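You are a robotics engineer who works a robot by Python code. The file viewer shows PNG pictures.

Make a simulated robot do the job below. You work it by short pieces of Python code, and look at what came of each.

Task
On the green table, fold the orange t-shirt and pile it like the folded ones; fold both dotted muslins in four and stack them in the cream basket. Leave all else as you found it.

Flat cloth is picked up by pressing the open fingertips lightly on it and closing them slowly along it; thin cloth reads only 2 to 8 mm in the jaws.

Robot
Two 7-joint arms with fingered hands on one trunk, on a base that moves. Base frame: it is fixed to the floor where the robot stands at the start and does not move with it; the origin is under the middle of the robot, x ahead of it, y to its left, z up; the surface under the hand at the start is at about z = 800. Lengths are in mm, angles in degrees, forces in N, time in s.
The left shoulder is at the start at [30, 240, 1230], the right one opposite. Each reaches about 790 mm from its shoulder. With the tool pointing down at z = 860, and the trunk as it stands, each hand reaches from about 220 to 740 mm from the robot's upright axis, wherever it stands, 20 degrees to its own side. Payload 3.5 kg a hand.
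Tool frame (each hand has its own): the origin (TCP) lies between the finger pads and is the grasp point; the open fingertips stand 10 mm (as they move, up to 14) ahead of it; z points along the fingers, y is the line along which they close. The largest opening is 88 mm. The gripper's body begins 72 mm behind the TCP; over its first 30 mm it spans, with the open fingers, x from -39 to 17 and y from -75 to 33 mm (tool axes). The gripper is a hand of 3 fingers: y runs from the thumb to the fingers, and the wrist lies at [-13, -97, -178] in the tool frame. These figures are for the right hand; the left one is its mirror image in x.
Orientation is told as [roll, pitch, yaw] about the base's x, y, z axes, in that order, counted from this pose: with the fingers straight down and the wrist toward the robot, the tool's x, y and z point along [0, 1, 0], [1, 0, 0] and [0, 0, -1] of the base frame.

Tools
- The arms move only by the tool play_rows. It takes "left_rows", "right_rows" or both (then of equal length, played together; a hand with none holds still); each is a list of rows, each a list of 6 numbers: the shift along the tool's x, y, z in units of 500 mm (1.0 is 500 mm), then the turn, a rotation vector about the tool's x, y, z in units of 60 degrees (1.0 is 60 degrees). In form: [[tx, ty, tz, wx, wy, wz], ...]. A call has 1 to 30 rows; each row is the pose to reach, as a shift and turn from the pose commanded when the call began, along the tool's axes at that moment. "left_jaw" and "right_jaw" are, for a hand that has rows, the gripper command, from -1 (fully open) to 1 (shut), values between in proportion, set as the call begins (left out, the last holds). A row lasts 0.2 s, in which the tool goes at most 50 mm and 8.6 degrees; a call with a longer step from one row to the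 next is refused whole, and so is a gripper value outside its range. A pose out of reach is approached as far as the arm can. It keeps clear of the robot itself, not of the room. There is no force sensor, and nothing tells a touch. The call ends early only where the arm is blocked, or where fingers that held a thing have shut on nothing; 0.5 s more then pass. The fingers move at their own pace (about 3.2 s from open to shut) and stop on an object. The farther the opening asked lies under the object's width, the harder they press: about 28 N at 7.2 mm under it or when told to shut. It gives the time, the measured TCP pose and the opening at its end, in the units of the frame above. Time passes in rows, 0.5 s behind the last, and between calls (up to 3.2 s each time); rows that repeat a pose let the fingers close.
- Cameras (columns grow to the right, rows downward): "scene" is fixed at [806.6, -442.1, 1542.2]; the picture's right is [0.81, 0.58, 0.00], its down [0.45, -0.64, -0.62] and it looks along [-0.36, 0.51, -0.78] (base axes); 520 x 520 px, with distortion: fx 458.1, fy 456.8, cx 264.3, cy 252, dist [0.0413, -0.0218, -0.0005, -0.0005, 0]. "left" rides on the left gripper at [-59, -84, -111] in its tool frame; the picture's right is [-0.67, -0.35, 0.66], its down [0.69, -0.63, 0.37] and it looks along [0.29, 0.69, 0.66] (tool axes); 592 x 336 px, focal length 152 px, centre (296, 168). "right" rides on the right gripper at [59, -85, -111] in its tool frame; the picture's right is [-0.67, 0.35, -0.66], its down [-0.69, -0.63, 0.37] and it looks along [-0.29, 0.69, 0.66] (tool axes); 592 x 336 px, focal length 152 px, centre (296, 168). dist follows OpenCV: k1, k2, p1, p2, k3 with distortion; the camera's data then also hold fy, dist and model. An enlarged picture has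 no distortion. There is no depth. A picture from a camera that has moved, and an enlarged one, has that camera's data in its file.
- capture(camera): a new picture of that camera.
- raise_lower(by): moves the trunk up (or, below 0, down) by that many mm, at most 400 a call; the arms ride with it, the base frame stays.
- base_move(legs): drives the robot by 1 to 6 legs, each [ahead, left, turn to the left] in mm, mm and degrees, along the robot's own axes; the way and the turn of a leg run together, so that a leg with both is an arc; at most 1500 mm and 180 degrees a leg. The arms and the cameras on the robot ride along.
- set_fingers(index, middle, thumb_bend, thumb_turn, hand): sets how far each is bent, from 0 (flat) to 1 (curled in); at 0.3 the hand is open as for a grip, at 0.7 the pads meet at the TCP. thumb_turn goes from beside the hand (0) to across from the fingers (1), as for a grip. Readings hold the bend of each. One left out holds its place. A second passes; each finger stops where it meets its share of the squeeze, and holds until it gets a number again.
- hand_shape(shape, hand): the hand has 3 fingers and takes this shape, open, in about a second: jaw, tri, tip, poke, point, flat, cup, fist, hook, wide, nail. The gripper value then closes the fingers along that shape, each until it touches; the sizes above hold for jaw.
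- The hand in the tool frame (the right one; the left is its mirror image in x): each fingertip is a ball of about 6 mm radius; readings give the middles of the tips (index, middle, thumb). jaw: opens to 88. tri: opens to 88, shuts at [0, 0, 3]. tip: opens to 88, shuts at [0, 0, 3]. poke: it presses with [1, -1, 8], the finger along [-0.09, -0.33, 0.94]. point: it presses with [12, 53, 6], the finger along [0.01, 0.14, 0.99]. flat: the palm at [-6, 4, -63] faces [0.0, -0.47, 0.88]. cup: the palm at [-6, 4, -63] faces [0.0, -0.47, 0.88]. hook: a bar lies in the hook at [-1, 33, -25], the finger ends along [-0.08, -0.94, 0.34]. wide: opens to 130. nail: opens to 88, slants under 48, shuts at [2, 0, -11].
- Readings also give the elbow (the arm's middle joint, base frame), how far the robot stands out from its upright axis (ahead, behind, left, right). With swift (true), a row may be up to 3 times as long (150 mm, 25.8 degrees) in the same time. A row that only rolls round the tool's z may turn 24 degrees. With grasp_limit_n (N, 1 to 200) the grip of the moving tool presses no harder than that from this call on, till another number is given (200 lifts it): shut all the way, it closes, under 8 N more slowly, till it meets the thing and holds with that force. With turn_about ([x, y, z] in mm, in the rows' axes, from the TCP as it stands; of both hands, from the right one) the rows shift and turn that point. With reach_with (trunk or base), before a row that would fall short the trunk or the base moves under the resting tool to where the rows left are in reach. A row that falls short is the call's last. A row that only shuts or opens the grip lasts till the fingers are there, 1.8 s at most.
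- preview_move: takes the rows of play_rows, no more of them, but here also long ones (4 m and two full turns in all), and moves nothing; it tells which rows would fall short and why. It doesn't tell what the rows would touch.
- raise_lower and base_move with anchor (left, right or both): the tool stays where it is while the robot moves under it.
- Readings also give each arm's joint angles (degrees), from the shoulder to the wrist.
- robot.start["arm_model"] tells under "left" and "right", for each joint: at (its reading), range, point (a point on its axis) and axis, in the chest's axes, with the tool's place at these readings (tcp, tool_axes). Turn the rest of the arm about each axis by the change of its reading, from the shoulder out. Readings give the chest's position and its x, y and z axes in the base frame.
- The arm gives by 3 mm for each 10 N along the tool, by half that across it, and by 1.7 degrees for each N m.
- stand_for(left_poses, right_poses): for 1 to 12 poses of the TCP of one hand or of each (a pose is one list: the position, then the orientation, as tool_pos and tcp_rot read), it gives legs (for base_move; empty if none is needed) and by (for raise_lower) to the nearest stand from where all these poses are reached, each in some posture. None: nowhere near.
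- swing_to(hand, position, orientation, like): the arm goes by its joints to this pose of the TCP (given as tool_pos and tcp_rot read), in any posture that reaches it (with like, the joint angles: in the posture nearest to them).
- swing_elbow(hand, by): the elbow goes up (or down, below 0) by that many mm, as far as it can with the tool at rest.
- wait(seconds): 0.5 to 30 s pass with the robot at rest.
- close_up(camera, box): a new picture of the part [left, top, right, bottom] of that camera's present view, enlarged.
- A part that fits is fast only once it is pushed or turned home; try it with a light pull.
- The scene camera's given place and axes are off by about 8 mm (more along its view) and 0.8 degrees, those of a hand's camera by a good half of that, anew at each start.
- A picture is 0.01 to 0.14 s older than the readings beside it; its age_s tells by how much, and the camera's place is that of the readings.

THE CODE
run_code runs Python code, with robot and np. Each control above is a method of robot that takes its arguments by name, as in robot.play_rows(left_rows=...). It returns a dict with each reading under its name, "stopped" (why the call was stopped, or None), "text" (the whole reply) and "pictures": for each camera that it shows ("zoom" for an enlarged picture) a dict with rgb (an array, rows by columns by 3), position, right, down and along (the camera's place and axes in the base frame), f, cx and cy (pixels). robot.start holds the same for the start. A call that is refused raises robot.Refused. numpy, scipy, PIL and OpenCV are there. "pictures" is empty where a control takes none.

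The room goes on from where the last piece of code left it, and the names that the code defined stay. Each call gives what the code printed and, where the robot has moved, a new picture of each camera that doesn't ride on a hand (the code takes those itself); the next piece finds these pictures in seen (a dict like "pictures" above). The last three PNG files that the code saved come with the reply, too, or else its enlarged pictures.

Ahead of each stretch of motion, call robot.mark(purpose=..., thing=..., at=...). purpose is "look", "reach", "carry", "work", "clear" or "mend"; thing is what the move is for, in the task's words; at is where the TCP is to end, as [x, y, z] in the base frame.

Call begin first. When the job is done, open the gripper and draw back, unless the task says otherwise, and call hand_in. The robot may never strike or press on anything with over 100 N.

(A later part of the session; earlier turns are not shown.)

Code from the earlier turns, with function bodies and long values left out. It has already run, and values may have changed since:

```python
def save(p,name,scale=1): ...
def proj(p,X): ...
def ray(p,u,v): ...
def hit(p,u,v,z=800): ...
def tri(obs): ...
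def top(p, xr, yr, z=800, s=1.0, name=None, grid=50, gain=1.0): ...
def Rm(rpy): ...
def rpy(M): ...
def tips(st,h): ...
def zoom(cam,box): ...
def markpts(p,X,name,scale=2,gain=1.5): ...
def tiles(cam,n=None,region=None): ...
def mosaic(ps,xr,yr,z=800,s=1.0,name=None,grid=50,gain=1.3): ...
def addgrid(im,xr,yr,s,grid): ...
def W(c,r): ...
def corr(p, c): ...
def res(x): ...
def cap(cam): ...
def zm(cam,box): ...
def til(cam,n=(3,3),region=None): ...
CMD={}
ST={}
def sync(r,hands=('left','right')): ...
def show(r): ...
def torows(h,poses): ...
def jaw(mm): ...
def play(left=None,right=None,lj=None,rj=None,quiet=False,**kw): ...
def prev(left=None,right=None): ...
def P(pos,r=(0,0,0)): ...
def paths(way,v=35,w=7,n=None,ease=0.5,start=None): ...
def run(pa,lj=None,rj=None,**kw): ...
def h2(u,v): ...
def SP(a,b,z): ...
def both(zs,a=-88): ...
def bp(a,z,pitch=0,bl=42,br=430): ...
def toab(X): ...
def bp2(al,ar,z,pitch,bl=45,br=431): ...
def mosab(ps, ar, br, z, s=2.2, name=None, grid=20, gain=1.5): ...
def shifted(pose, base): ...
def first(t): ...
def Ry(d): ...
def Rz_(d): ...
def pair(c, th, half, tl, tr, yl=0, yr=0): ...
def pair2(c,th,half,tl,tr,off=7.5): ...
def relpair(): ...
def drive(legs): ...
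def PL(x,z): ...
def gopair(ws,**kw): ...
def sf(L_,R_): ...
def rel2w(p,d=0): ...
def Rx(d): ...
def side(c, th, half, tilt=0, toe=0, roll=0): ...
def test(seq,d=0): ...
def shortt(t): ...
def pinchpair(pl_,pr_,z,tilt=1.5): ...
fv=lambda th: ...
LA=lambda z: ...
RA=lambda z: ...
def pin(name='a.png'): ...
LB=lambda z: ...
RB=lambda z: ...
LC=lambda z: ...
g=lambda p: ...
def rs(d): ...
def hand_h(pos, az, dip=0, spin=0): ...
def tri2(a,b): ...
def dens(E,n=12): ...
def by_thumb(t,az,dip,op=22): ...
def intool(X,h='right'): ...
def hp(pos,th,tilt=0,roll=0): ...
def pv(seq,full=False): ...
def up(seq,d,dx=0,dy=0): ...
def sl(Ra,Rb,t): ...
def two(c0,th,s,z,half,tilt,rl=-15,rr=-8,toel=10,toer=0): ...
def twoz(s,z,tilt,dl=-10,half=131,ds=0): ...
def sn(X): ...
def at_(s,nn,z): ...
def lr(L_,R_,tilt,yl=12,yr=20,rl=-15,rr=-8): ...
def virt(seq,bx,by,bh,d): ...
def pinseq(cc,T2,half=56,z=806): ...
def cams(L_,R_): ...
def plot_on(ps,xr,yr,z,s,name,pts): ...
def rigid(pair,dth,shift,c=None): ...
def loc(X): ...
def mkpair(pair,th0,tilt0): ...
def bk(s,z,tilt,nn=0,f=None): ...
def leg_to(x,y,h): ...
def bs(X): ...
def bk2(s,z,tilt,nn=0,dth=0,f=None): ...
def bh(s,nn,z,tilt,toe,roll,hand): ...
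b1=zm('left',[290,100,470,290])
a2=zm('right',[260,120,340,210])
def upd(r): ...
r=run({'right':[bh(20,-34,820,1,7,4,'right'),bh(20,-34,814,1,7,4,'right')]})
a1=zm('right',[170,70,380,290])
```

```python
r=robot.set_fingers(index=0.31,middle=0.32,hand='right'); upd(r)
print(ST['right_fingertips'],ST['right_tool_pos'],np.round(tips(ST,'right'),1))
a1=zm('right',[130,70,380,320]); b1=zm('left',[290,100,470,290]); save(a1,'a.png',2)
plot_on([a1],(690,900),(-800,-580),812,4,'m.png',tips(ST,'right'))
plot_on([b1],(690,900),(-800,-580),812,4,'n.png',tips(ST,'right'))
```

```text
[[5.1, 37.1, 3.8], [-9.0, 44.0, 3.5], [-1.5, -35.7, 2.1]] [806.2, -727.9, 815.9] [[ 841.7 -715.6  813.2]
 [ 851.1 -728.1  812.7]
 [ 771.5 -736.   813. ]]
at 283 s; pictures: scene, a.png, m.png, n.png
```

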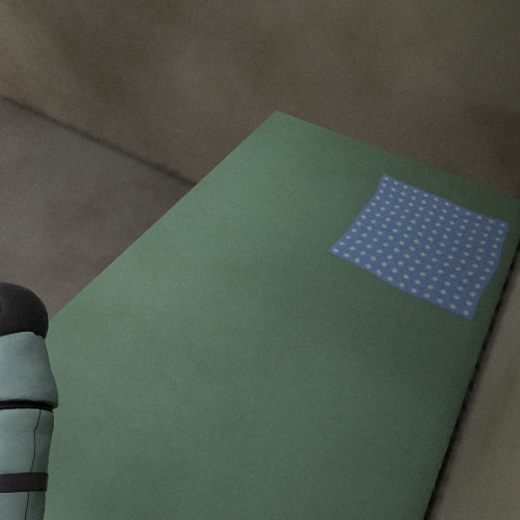

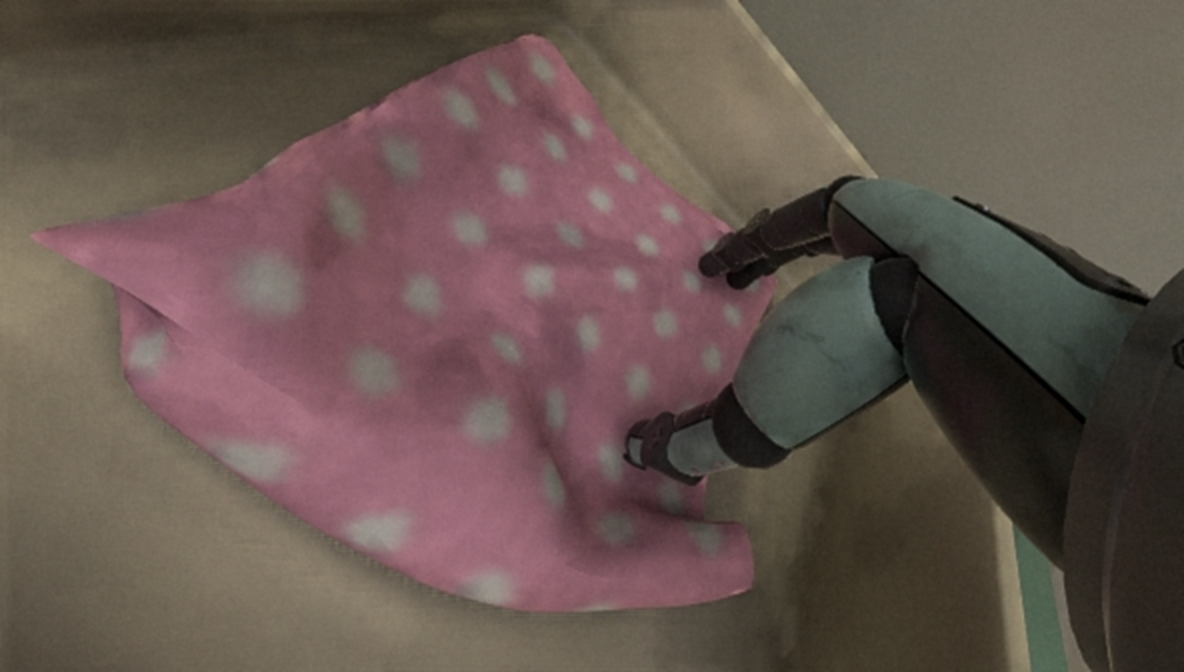

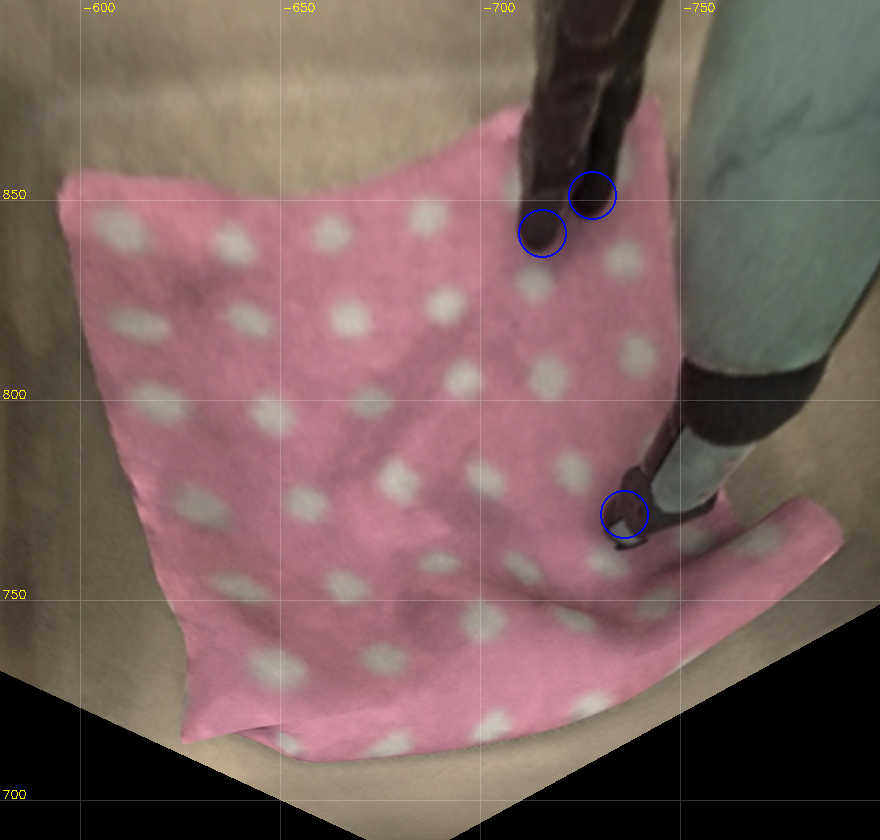

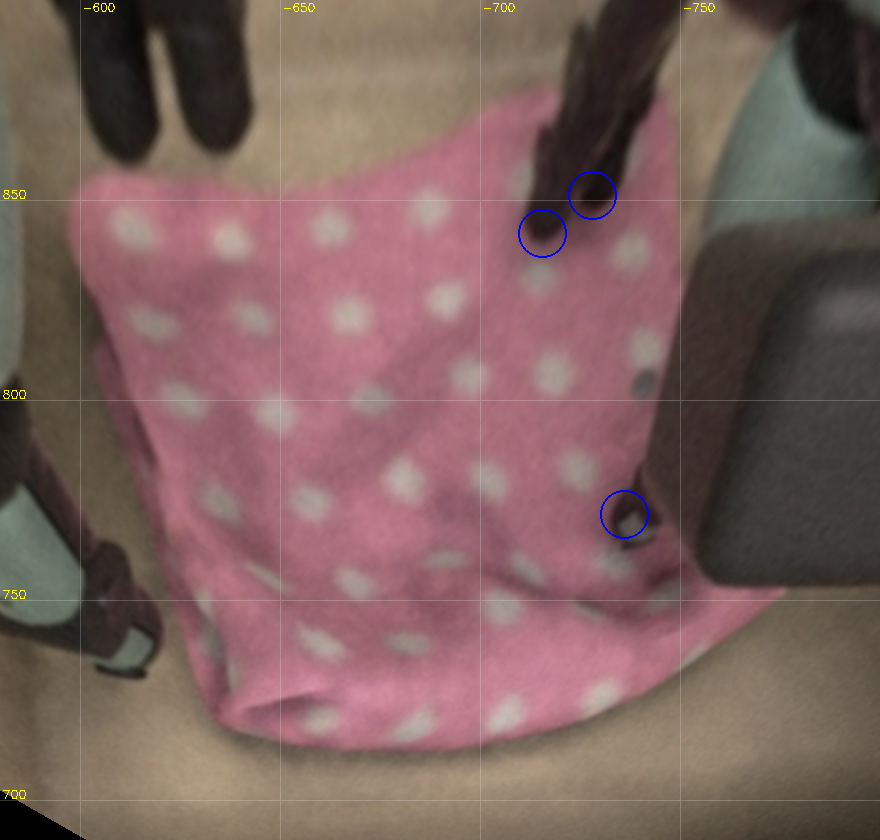

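```python
def m2w(px,py,z=812): return np.array([900-py/4,-580-px/4,z])
def tri_m(pm,pn):
    ua=np.array(proj(a1,m2w(*pm))).ravel(); ub_=np.array(proj(b1,m2w(*pn))).ravel()
    X,e=tri([(a1,*ua),(b1,*ub_)]); return tuple(int(x) for x in bs(X)),round(float(e[0]),1)
for nm,pm,pn in [('c6 L',(278,668),(322,644)),('c6',(384,659),(409,643)),('c6',(483,621),(503,606)),('c6',(576,619),(590,608)),('c6',(656,605),(663,596)),('c5',(390,748),(413,724)),('c5',(492,727),(505,714)),('c5',(591,705),(603,695)),('peak',(183,742),(340,695)),('c7',(240,587),(268,577)),('c7',(346,587),(355,582)),('c8',(203,508),(219,502)),('c9',(160,403),(184,401)),('c11',(123,232),(131,229))]:
    print(nm,tri_m(pm,pn))
```

```text
c6 L ((-53, 41, 837), 0.4)
c6 ((-51, 21, 831), 0.4)
c6 ((-45, 0, 832), 0.4)
c6 ((-45, -21, 829), 0.8)
c6 ((-42, -40, 824), 0.5)
c5 ((-70, 21, 830), 0.1)
c5 ((-67, -1, 824), 0.5)
c5 ((-63, -25, 823), 0.9)
peak ((-71, 41, 865), 4.1)
c7 ((-33, 52, 828), 0.2)
c7 ((-31, 31, 819), 0.0)
c8 ((-12, 62, 821), 0.2)
c9 ((11, 68, 824), 0.1)
c11 ((59, 80, 816), 0.5)
at 283 s; pictures: none, as the robot has not moved
```

```python
Rq=[bh(16,-34,838,2,9,7,'right'),bh(-10,-32,868,4,13,12,'right'),bh(-22,-30,845,5,14,14,'right'),bh(-27,-30,819,5,14,14,'right')]
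Lq=[bh(-28,64,888,4,12,12,'left'),bh(-21,46,880,5,14,14,'left'),bh(-23,39,848,5,14,14,'left'),bh(-28,39,819,5,14,14,'left')]
pa1=paths({'left':Lq,'right':Rq},v=16,w=5)
Ru=[bh(-29,-34,860,5,13,13,'right'),bh(-45,-52,960,6,9,9,'right')]
Lu=[bh(-30,43,860,5,13,13,'left'),bh(-45,64,960,6,9,9,'left')]
pa2=paths({'left':Lu,'right':Ru},v=25,w=5,start={'left':Lq[-1],'right':Rq[-1]})
pa={k:list(pa1[k])+[pa1[k][-1]]*2+list(pa2[k]) for k in pa1}
print([int(np.linalg.norm(np.subtract(*cams(l,r_)))) for l,r_ in zip(pa['left'],pa['right'])])
print(bs(Rq[-1][0]+Rq[-1][1]@np.array(ST['right_fingertips'][2])),bs(Lq[-1][0]+Lq[-1][1]@np.array(ST['left_fingertips'][2])))
print([bs(Rq[-1][0]+Rq[-1][1]@np.array(t_)) for t_ in ST['right_fingertips']],[bs(Lq[-1][0]+Lq[-1][1]@np.array(t_)) for t_ in ST['left_fingertips']])
t=str(prev(**pa)); print(len(pa['left']),t[:100])
```

```text
[96, 88, 78, 63, 56, 52, 50, 50, 50, 50, 50, 50, 50, 51, 51, 52, 55, 58, 61]
[-61. -40. 814.] [-66.  47. 814.]
[array([  8., -15., 820.]), array([ 18., -27., 817.]), array([-61., -40., 814.])] [array([  7.,  24., 819.]), array([ 10.,  38., 817.]), array([-66.,  47., 814.])]
19 every row is in reach
left fingertips at the last pose, as now bent (base frame): [[772.0, -644.0, 9
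at 283 s; pictures: scene
```

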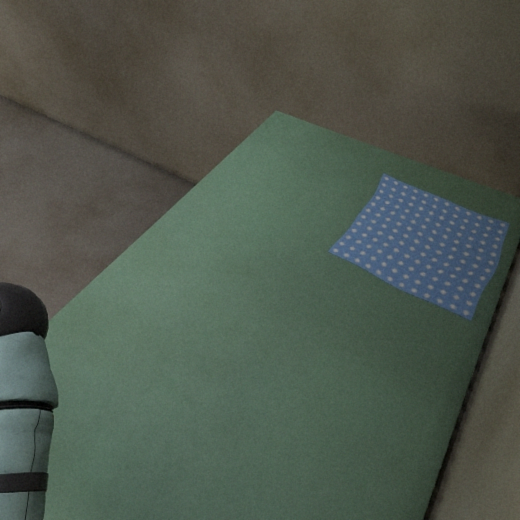

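```python
Rq=[bh(17,-34,838,2,9,7,'right'),bh(-6,-32,866,4,13,12,'right'),bh(-17,-29,845,5,14,14,'right'),bh(-20,-29,819,5,14,14,'right')]
Lq=[bh(-28,64,888,4,12,12,'left'),bh(-19,46,880,5,14,14,'left'),bh(-20,39,848,5,14,14,'left'),bh(-24,39,819,5,14,14,'left')]
pa1=paths({'left':Lq,'right':Rq},v=16,w=5)
Ru=[bh(-22,-33,860,5,13,13,'right'),bh(-45,-52,960,6,9,9,'right')]
Lu=[bh(-26,43,860,5,13,13,'left'),bh(-45,64,960,6,9,9,'left')]
pa2=paths({'left':Lu,'right':Ru},v=25,w=5,start={'left':Lq[-1],'right':Rq[-1]})
pa={k:list(pa1[k])+[pa1[k][-1]]*2+list(pa2[k]) for k in pa1}
t=str(prev(**pa)); print(len(pa['left']),t[:30])
if t.startswith('every'):
    robot.mark(purpose='work',thing='pink dotted muslin',at=[round(float(v)) for v in Rq[-1][0]])
    r=run(pa)
    a1=zm('right',[150,130,300,272]); b1=zm('left',[290,135,440,275]); save(a1,'a.png',2); save(b1,'b.png',2)
    mosaic([a1],(670,900),(-810,-580),z=815,s=4,name='m.png',grid=50)
```

```text
18 every row is in reach
left fin
t 287.2 stopped: None base [84.6, -735.4, 4.6]
  left [735.0, -636.1, 958.5] [-8.0, -6.0, -5.4] open 62.6 err [ 0.04 -0.06 -1.5 ]
  right [741.9, -751.8, 959.0] [8.1, -6.1, 12.7] open 69.7 err [-0.55 -0.   -1.  ]
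at 287 s; pictures: scene, a.png, b.png, m.png
```

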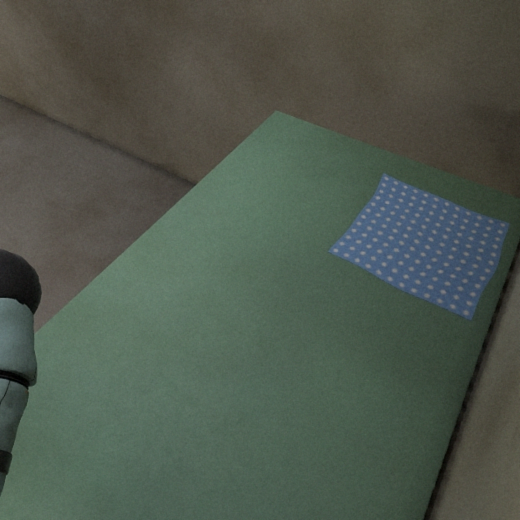

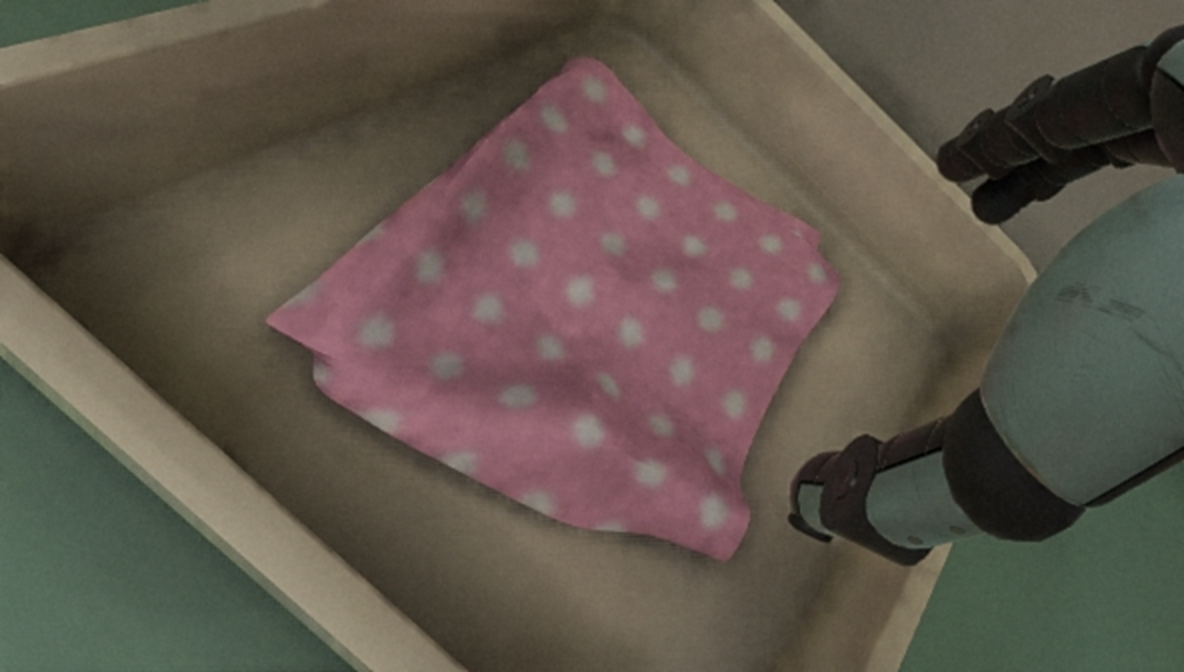

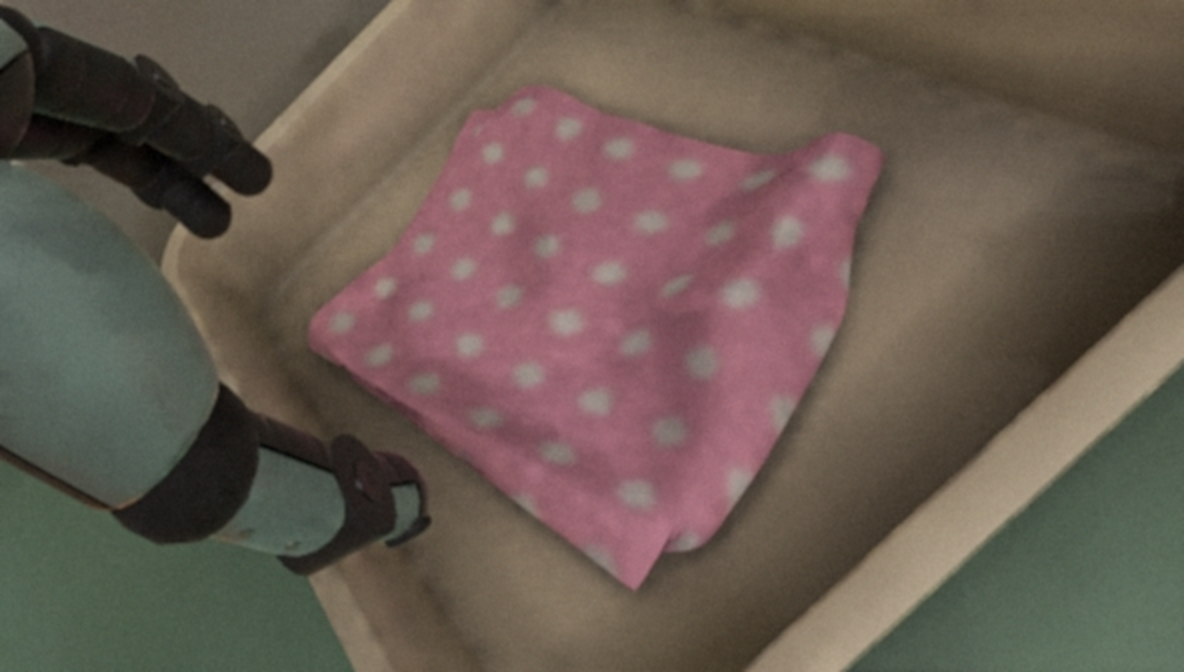

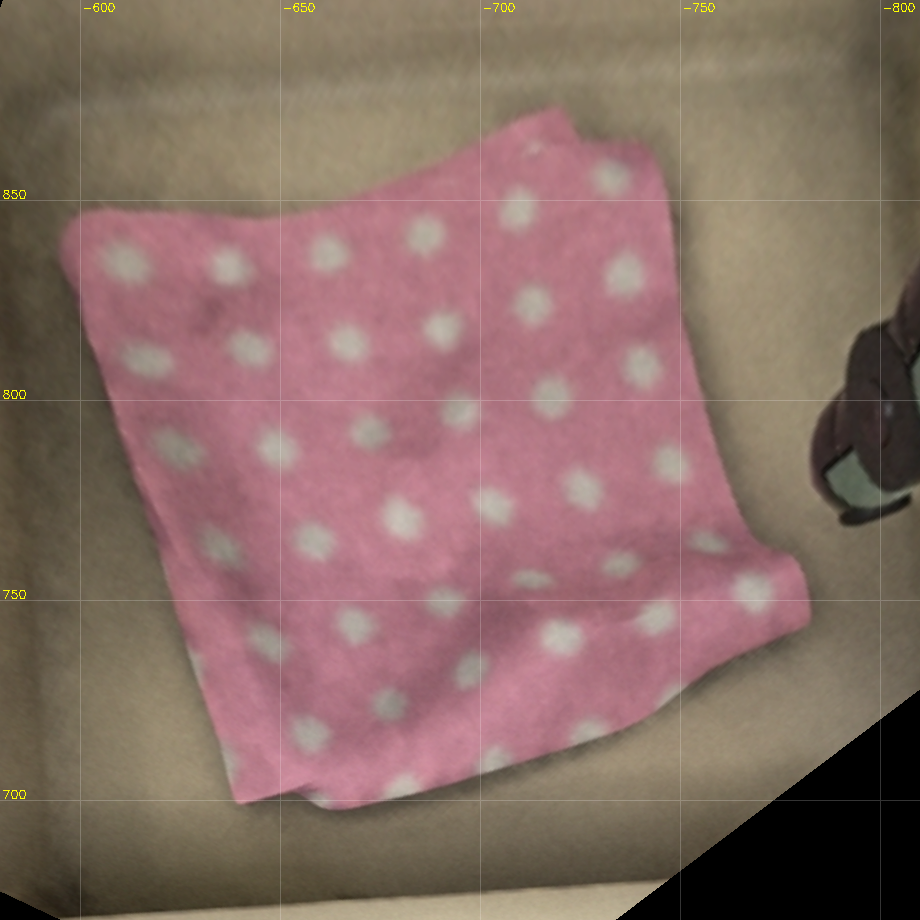

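```python
A=[(594,89),(633,135),(679,174),(724,211),(770,243),(817,272),(516,154),(562,204),(612,243),(664,280),(711,319),(762,349),(428,266),(486,308),(551,347),(608,384),(660,425),(715,461),(376,331),(447,366),(517,397),(588,430),(650,473),(712,511),(267,321),(383,420),(537,503)]
B=[(341,322),(385,287),(423,244),(460,199),(492,152),(524,106),(425,383),(470,345),(510,296),(546,245),(586,200),(619,148),(557,453),(595,402),(636,343),(677,286),(720,233),(757,180),(636,493),(668,431),(702,361),(741,293),(788,231),(829,168),(635,589),(738,486),(824,340)]
for p,q in zip(A,B):
    X,e=tri([(a1,*h2(*p)),(b1,*h2(*q))]); print(tuple(int(x) for x in bs(X)),round(float(e[0]),1),end='; ')
s=zm('scene',[320,160,520,330]); save(s,'s.png',2)
mosaic([s],(520,900),(120,500),z=802,s=2.5,name='m.png',grid=50)
```

```text
(51, 80, 820) 0.2; (53, 57, 815) 0.3; (56, 32, 813) 0.4; (58, 7, 814) 0.1; (62, -16, 817) 0.2; (66, -40, 819) 0.3; (2, 69, 825) 0.5; (7, 48, 814) 0.5; (8, 24, 816) 0.4; (12, 1, 817) 0.0; (16, -22, 814) 0.1; (19, -45, 819) 0.1; (-44, 51, 820) 0.5; (-39, 31, 815) 0.3; (-35, 8, 816) 0.6; (-33, -14, 820) 0.5; (-31, -36, 821) 0.2; (-26, -58, 818) 0.1; (-67, 42, 821) 0.4; (-60, 23, 818) 0.4; (-56, 1, 826) 0.1; (-52, -21, 831) 0.5; (-49, -43, 833) 0.3; (-45, -66, 834) 0.1; (-83, 61, 819) 0.8; (-81, 21, 817) 0.8; (-71, -25, 820) 0.4;
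at 287 s; pictures: s.png, m.png
```

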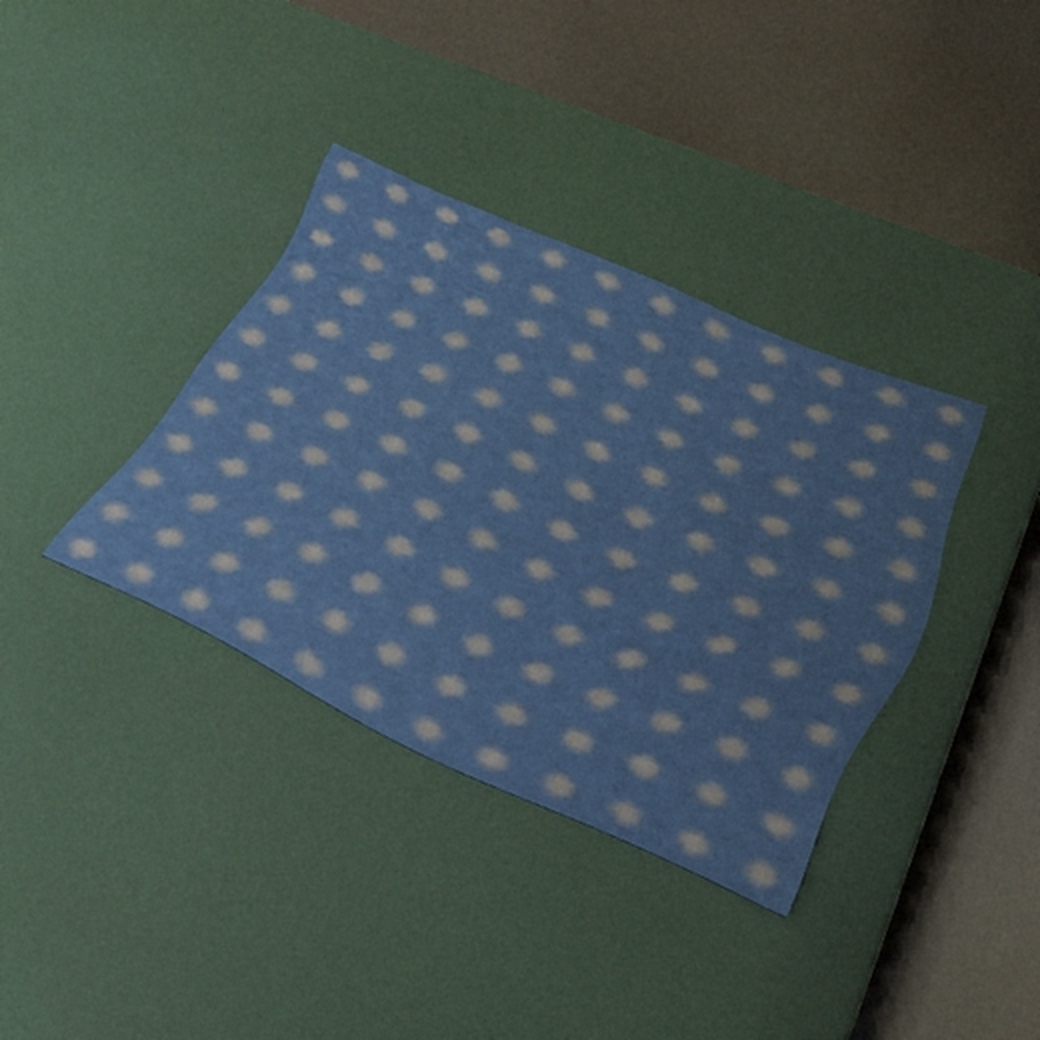

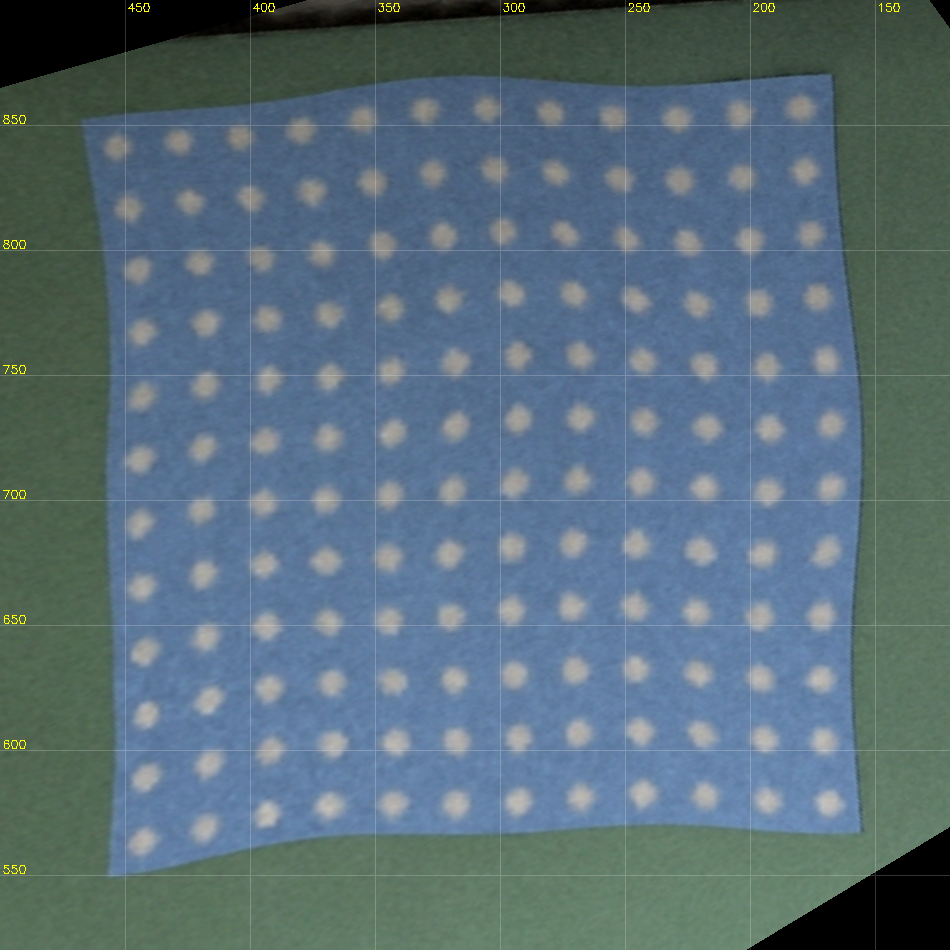

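```python
s0=cap('scene')
for p in [(5,97),(100,143),(190,184)]: print(np.round(hit(s0,*p,0)))
mid=np.array([711,306.]); TB=2.5
def bluepair(c,th,z,tilt=1.5,half=126): return side((c[0],c[1],z),th,half,tilt,0,0)
for bx in (10,0):
  for th,cx,cy in [(30,520,270),(40,520,270),(40,520,330),(40,560,330),(-30,520,270),(-40,520,270),(-40,560,230),(-40,520,200)]:
    uu=np.array([np.cos(np.radians(th)),np.sin(np.radians(th))]); c_=np.array([cx,cy])
    seq=[bluepair(mid-[40,0],TB,900,8),bluepair(mid,TB,807),bluepair(mid,TB,900,10),bluepair(mid-[20,0],TB,950,15),bluepair(c_+75*uu,th,940,25),bluepair(c_+70*uu,th,912,25),bluepair(c_+15*uu,th,880,18),bluepair(c_-40*uu,th,818,8)]
    th2=th-90 if th>0 else th+90
    s2=[side((cx,cy,900),th2*0.3,85,0,4,4),side((cx,cy,850),th2,50,0,9,9),side((cx,cy,807),th2,50,0,9,9),side((cx,cy,900),th2,50,0,9,9),side((cx+20,cy,970),th2*0.6,50,5,9,9)]
    print(bx,th,cx,cy,pv(virt(seq+s2,bx,270,3.7,0)))
```

```text
[-1851.   694.     0.]
[-1078.   727.     0.]
[-475.  768.    0.]
10 30 520 270 R 10, 12, 13 the arm would meet the robot 6.0
10 40 520 270 R 12, 13 the arm would meet the robot 19.0
10 40 520 330 R 12, 13 the arm would meet the robot 36.0
10 40 560 330 OK
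10 -30 520 270 L 12, 13 the arm would meet the robot 54.0
10 -40 520 270 L 12 the arm would meet the robot 13.0
10 -40 560 230 OK
10 -40 520 200 L 12, 13 the arm would meet the robot 28.0
0 30 520 270 R 12, 13 the arm would meet the robot 49.0
0 40 520 270 R 12 the arm would meet the robot 10.0
0 40 520 330 R 12, 13 the arm would meet the robot 26.0
0 40 560 330 OK
0 -30 520 270 L 12, 13 the arm would meet the robot 45.0
0 -40 520 270 OK
0 -40 560 230 OK
0 -40 520 200 L 12 the arm would meet the robot 18.0
at 287 s; pictures: scene
```

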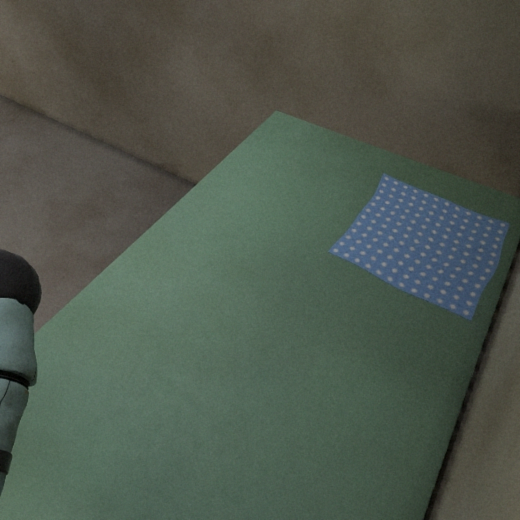

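```python
lg=leg_to(0,258,3.7); print(lg)
robot.mark(purpose='reach',thing='blue dotted muslin',at=[716,180,808])
r=drive([lg]); sync(r)
print(ST['robot x, y, heading'],ST['left_elbow'],ST['right_elbow'],ST['right_shape'],ST['right_fingertips'],ST['left_fingertips'])
a=cap('right'); b=cap('left')
mosaic([a],(520,900),(120,500),z=802,s=2.5,name='m.png',grid=50)
mosaic([b],(520,900),(120,500),z=802,s=2.5,name='n.png',grid=50)
```

```text
[-12.5, 996.9, -0.9]
t 292.4 stopped: None base [-17.8, 228.3, 5.7]
  left [634.1, 337.0, 957.8] [-7.9, -6.0, -4.4] open 62.6 err [ 3.56 -3.13 -2.2 ]
  right [643.2, 221.7, 958.1] [8.1, -6.0, 13.7] open 69.7 err [ 2.96 -2.84 -1.9 ]
[-17.8, 228.3, 5.7] [323.0, 593.0, 1155.0] [371.0, -54.0, 1023.0] fingers [[5.0, 48.0, 2.8], [-9.9, 47.2, 2.8], [-1.5, -35.7, 2.1]] [[-5.2, 37.1, 4.5], [9.2, 37.1, 3.3], [-0.6, -39.0, 1.6]]
at 292 s; pictures: scene, m.png, n.png
```

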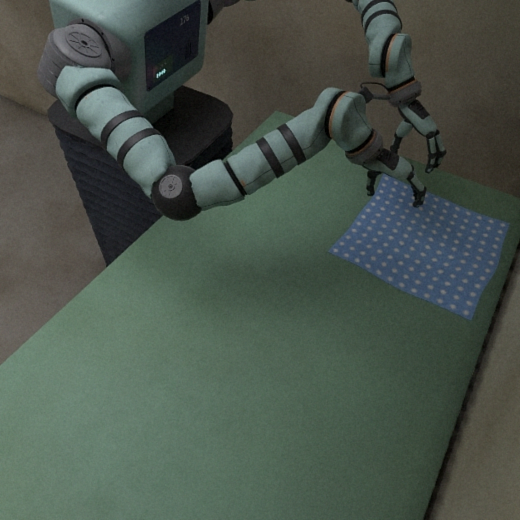

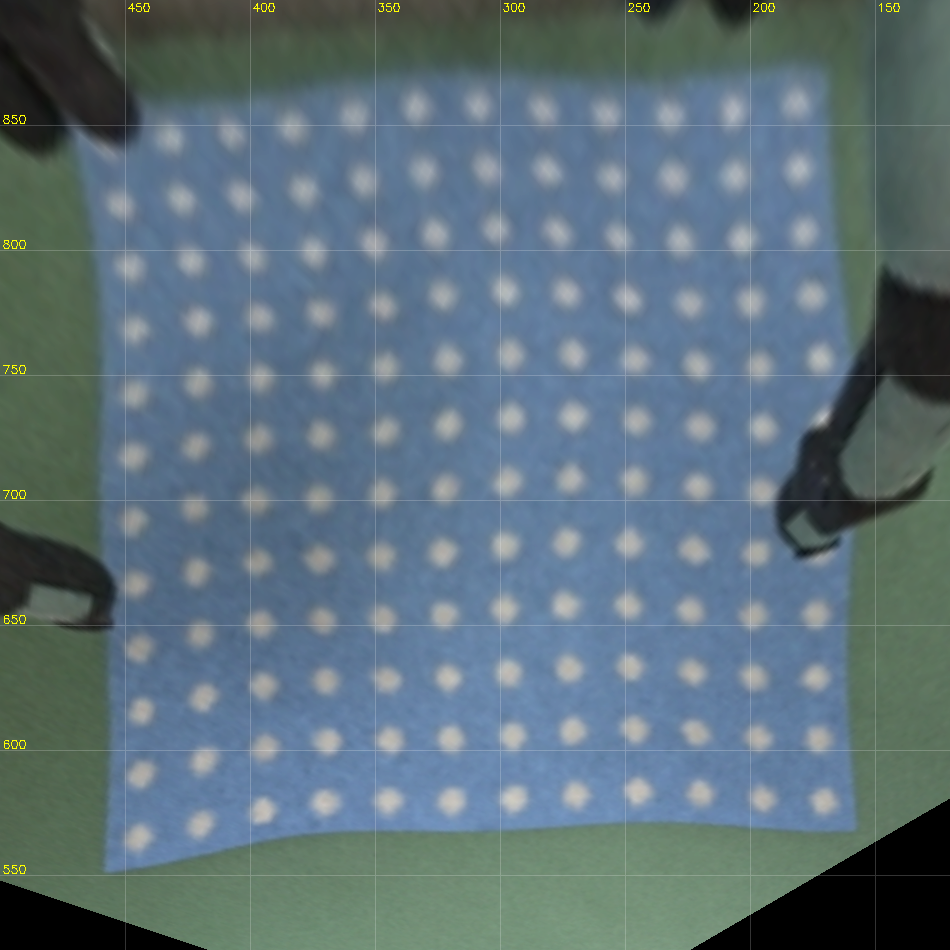

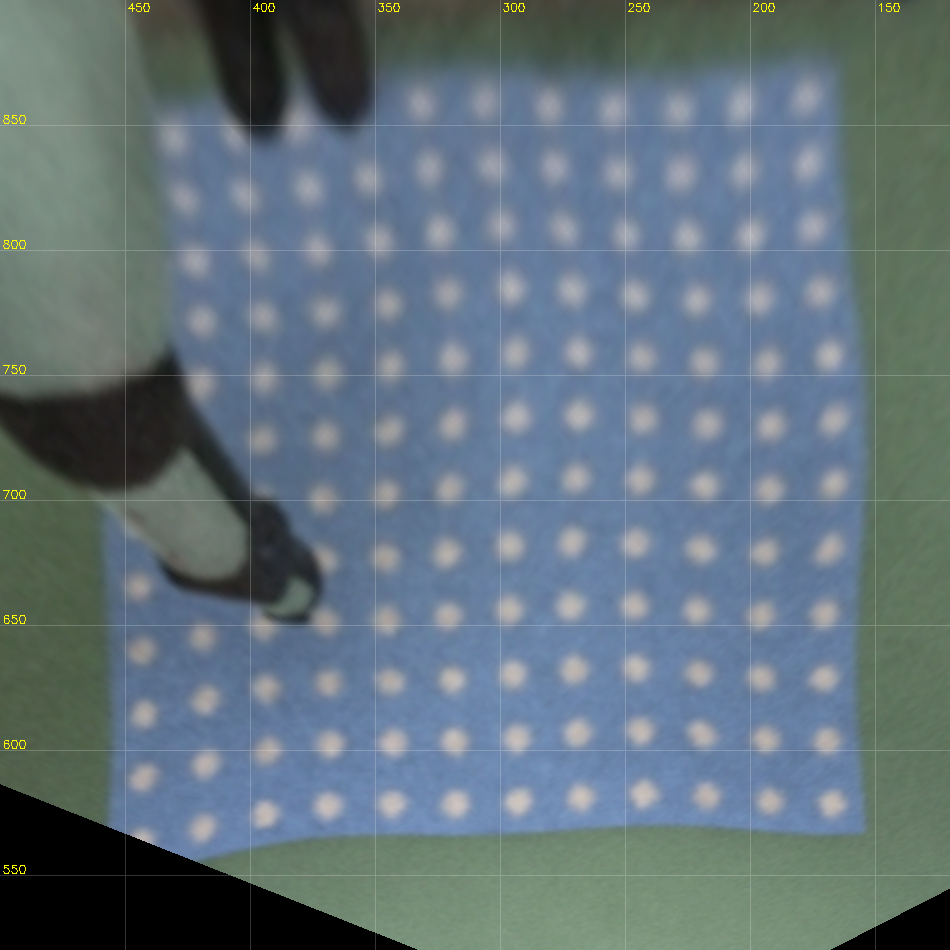

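```python
PL=np.array([706+3,432.]); PR=np.array([716.5+3,182.])
mid=(PL+PR)/2; dd=PL-PR; TB=np.degrees(np.arctan2(dd[1],dd[0]))-90; HB=np.linalg.norm(dd)/2; print(mid,TB,HB)
def bluepair(c,th,z,tilt=1.5,half=None): return side((c[0],c[1],z),th,half or HB,tilt,0,0)
pinch=[bluepair(mid-[20,0],TB,890,4,110),bluepair(mid,TB,835),bluepair(mid,TB,806),bluepair(mid,TB,880,5),bluepair(mid-[20,0],TB,950,15)]
print(pv(pinch))
for th,cx,cy in [(-40,530,200),(-40,520,220),(-45,520,220),(-45,540,200),(-35,520,220),(40,530,300),(45,530,300)]:
    uu=np.array([np.cos(np.radians(th)),np.sin(np.radians(th))]); c_=np.array([cx,cy])
    seq=pinch+[bluepair(c_+75*uu,th,940,25),bluepair(c_+70*uu,th,912,25),bluepair(c_+15*uu,th,880,18),bluepair(c_-40*uu,th,818,8)]
    th2=th-90 if th>0 else th+90
    s2=[side((cx,cy,900),th2*0.3,85,0,4,4),side((cx,cy,850),th2,50,0,9,9),side((cx,cy,807),th2,50,0,9,9),side((cx,cy,900),th2,50,0,9,9),side((cx+20,cy,970),th2*0.6,50,5,9,9)]
    print(th,cx,cy,pv(seq+s2))
```

```text
[714.25 307.  ] 2.4050092587054053 125.11020142258585
OK
-40 530 200 OK
-40 520 220 OK
-45 520 220 OK
-45 540 200 OK
-35 520 220 L 13 the arm would meet the robot 9.0
40 530 300 R 13 the arm would meet the robot 7.0
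45 530 300 OK
at 292 s; pictures: scene
```

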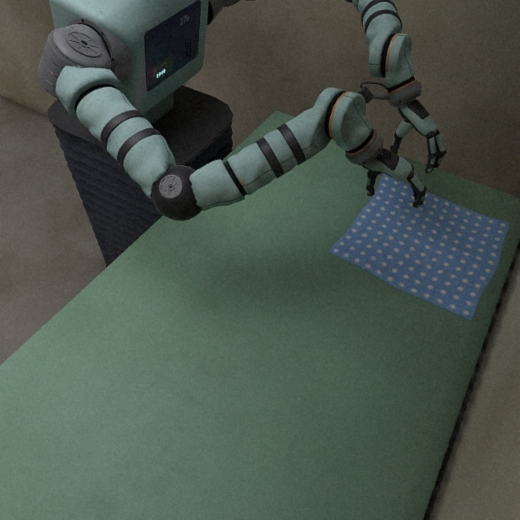

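```python
seq=[bluepair(mid-[18,6],TB,885,3,108),bluepair(mid,TB,826)]
pa=paths({'left':[s[0] for s in seq],'right':[s[1] for s in seq]},v=25,w=6)
t=str(prev(**pa)); print(len(pa['left']),t[:30])
if t.startswith('every'):
    r=run(pa,lj=jaw(67),rj=jaw(67))
    print(ST['right_shape'],np.round(tips(ST,'left'),1),np.round(tips(ST,'right'),1),ST['left_elbow'],ST['right_elbow'])
    a=cap('right'); b=cap('left')
    pts=list(tips(ST,'left'))+list(tips(ST,'right'))+[ST['left_tool_pos'],ST['right_tool_pos']]
    plot_on([a],(600,830),(130,330),802,3.5,'m.png',pts)
    plot_on([b],(600,830),(280,480),802,3.5,'n.png',pts)
```

```text
9 every row is in reach
left fin
t 295.3 stopped: None base [-17.8, 228.3, 5.7]
  left [708.4, 433.7, 826.4] [-0.3, -1.5, 2.4] open 67.4 err [-0.6  1.7  0.4]
  right [719.8, 182.8, 826.6] [0.1, -1.5, 2.4] open 65.9 err [0.3 0.8 0.6]
jaw [[747.6 430.2 823.7]
 [746.8 444.3 823.5]
 [668.4 432.  822.6]] [[759.4 189.2 824.5]
 [760.2 175.7 824.5]
 [680.  181.2 823.8]] [338.0, 534.0, 1074.0] [374.0, 8.0, 1014.0]
at 295 s; pictures: scene, m.png, n.png
```

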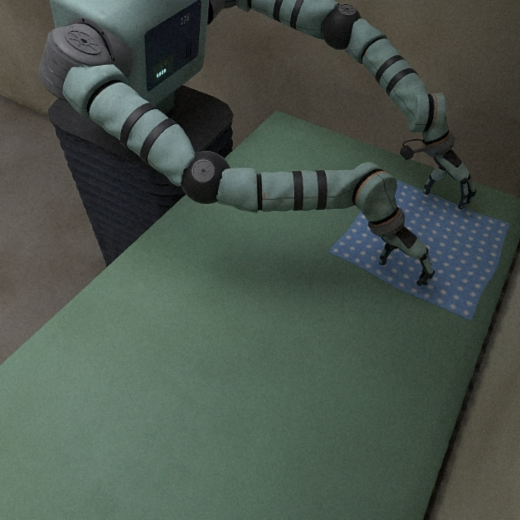

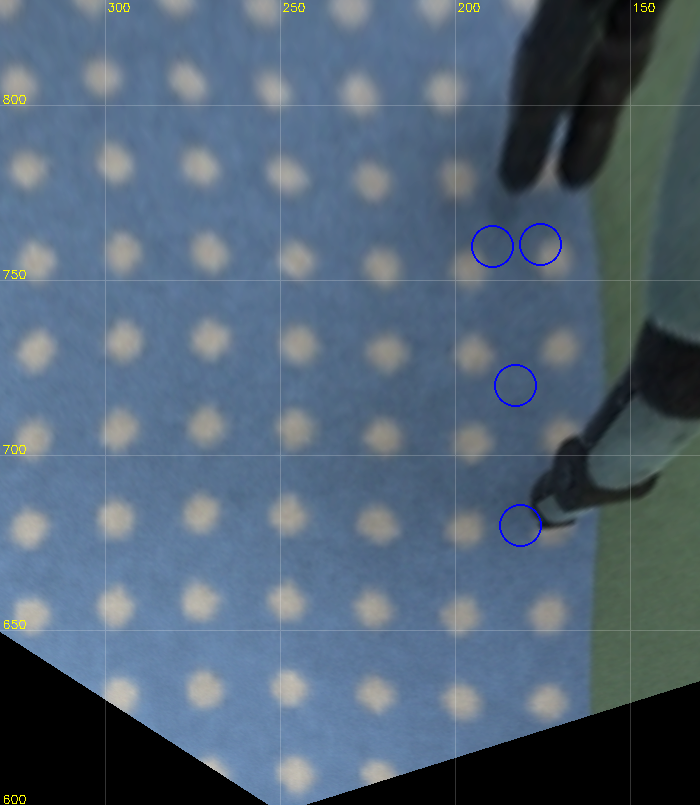

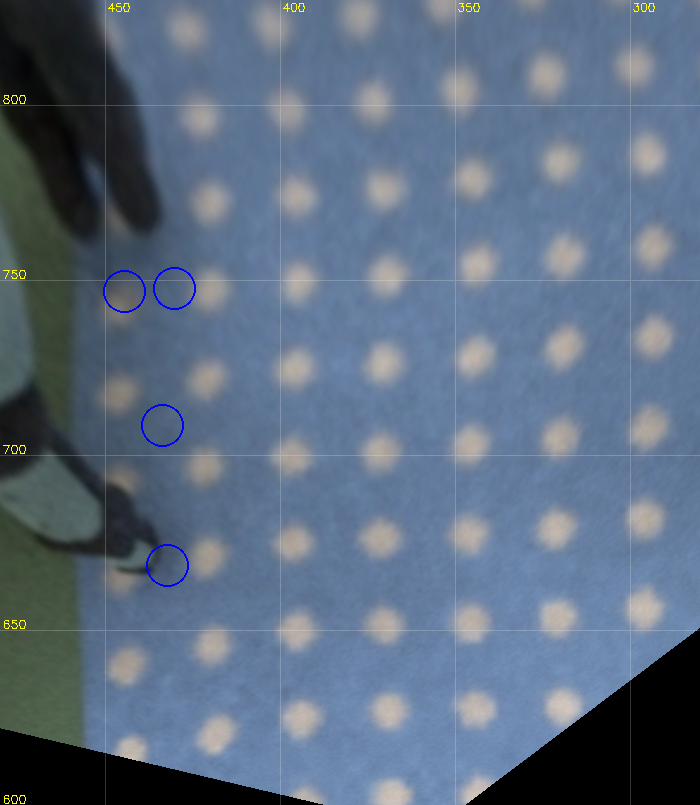

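```python
seq=[bluepair(mid+[0.5,-0.5],TB,813,1.0),bluepair(mid+[0.5,-0.5],TB,806,1.0)]
pa=paths({'left':[s[0] for s in seq],'right':[s[1] for s in seq]},v=9)
r=run(pa)
gl=ST['left_tool_pos'][2]-806; gr=ST['right_tool_pos'][2]-806; print(gl,gr,tips(ST,'left')[:,2],tips(ST,'right')[:,2])
if 2.2<gl<5.5 and 2.2<gr<5.5:
    r=run({'left':[CMD['left']]*3,'right':[CMD['right']]*3},lj=1.0,rj=1.0)
    print(ST['left_fingertips'],ST['right_fingertips'])
    c=zm('scene',[330,160,520,330]); save(c,'c.png',2)
    a=cap('right'); b=cap('left'); save(a,'a.png',2); save(b,'b.png',2)
```

```text
t 296.3 stopped: None base [-17.8, 228.3, 5.7]
  left [708.1, 432.7, 810.2] [0.0, -1.0, 2.4] open 67.2 err [-1.4  1.2  4.2]
  right [719.5, 182.6, 810.1] [-0.1, -0.9, 2.4] open 65.3 err [-0.5  1.1  4.1]
4.2000000000000455 4.100000000000023 [807.18 808.   807.81] [807.52 807.64 807.29]
t 300.9 stopped: None base [-17.8, 228.3, 5.7]
  left [707.9, 432.2, 811.1] [0.0, -1.1, 2.4] open 0.0 err [-1.6  0.7  5.1]
  right [719.1, 182.6, 809.9] [-0.1, -0.9, 2.5] open 0.0 err [-0.9  1.1  3.9]
[[-5.8, 1.6, 2.9], [10.1, -1.3, 4.2], [0.4, -12.3, 3.5]] [[4.3, -6.9, -0.3], [-9.7, -4.3, 2.0], [1.3, -19.0, 1.8]]
at 302 s; pictures: scene, c.png, a.png, b.png
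```

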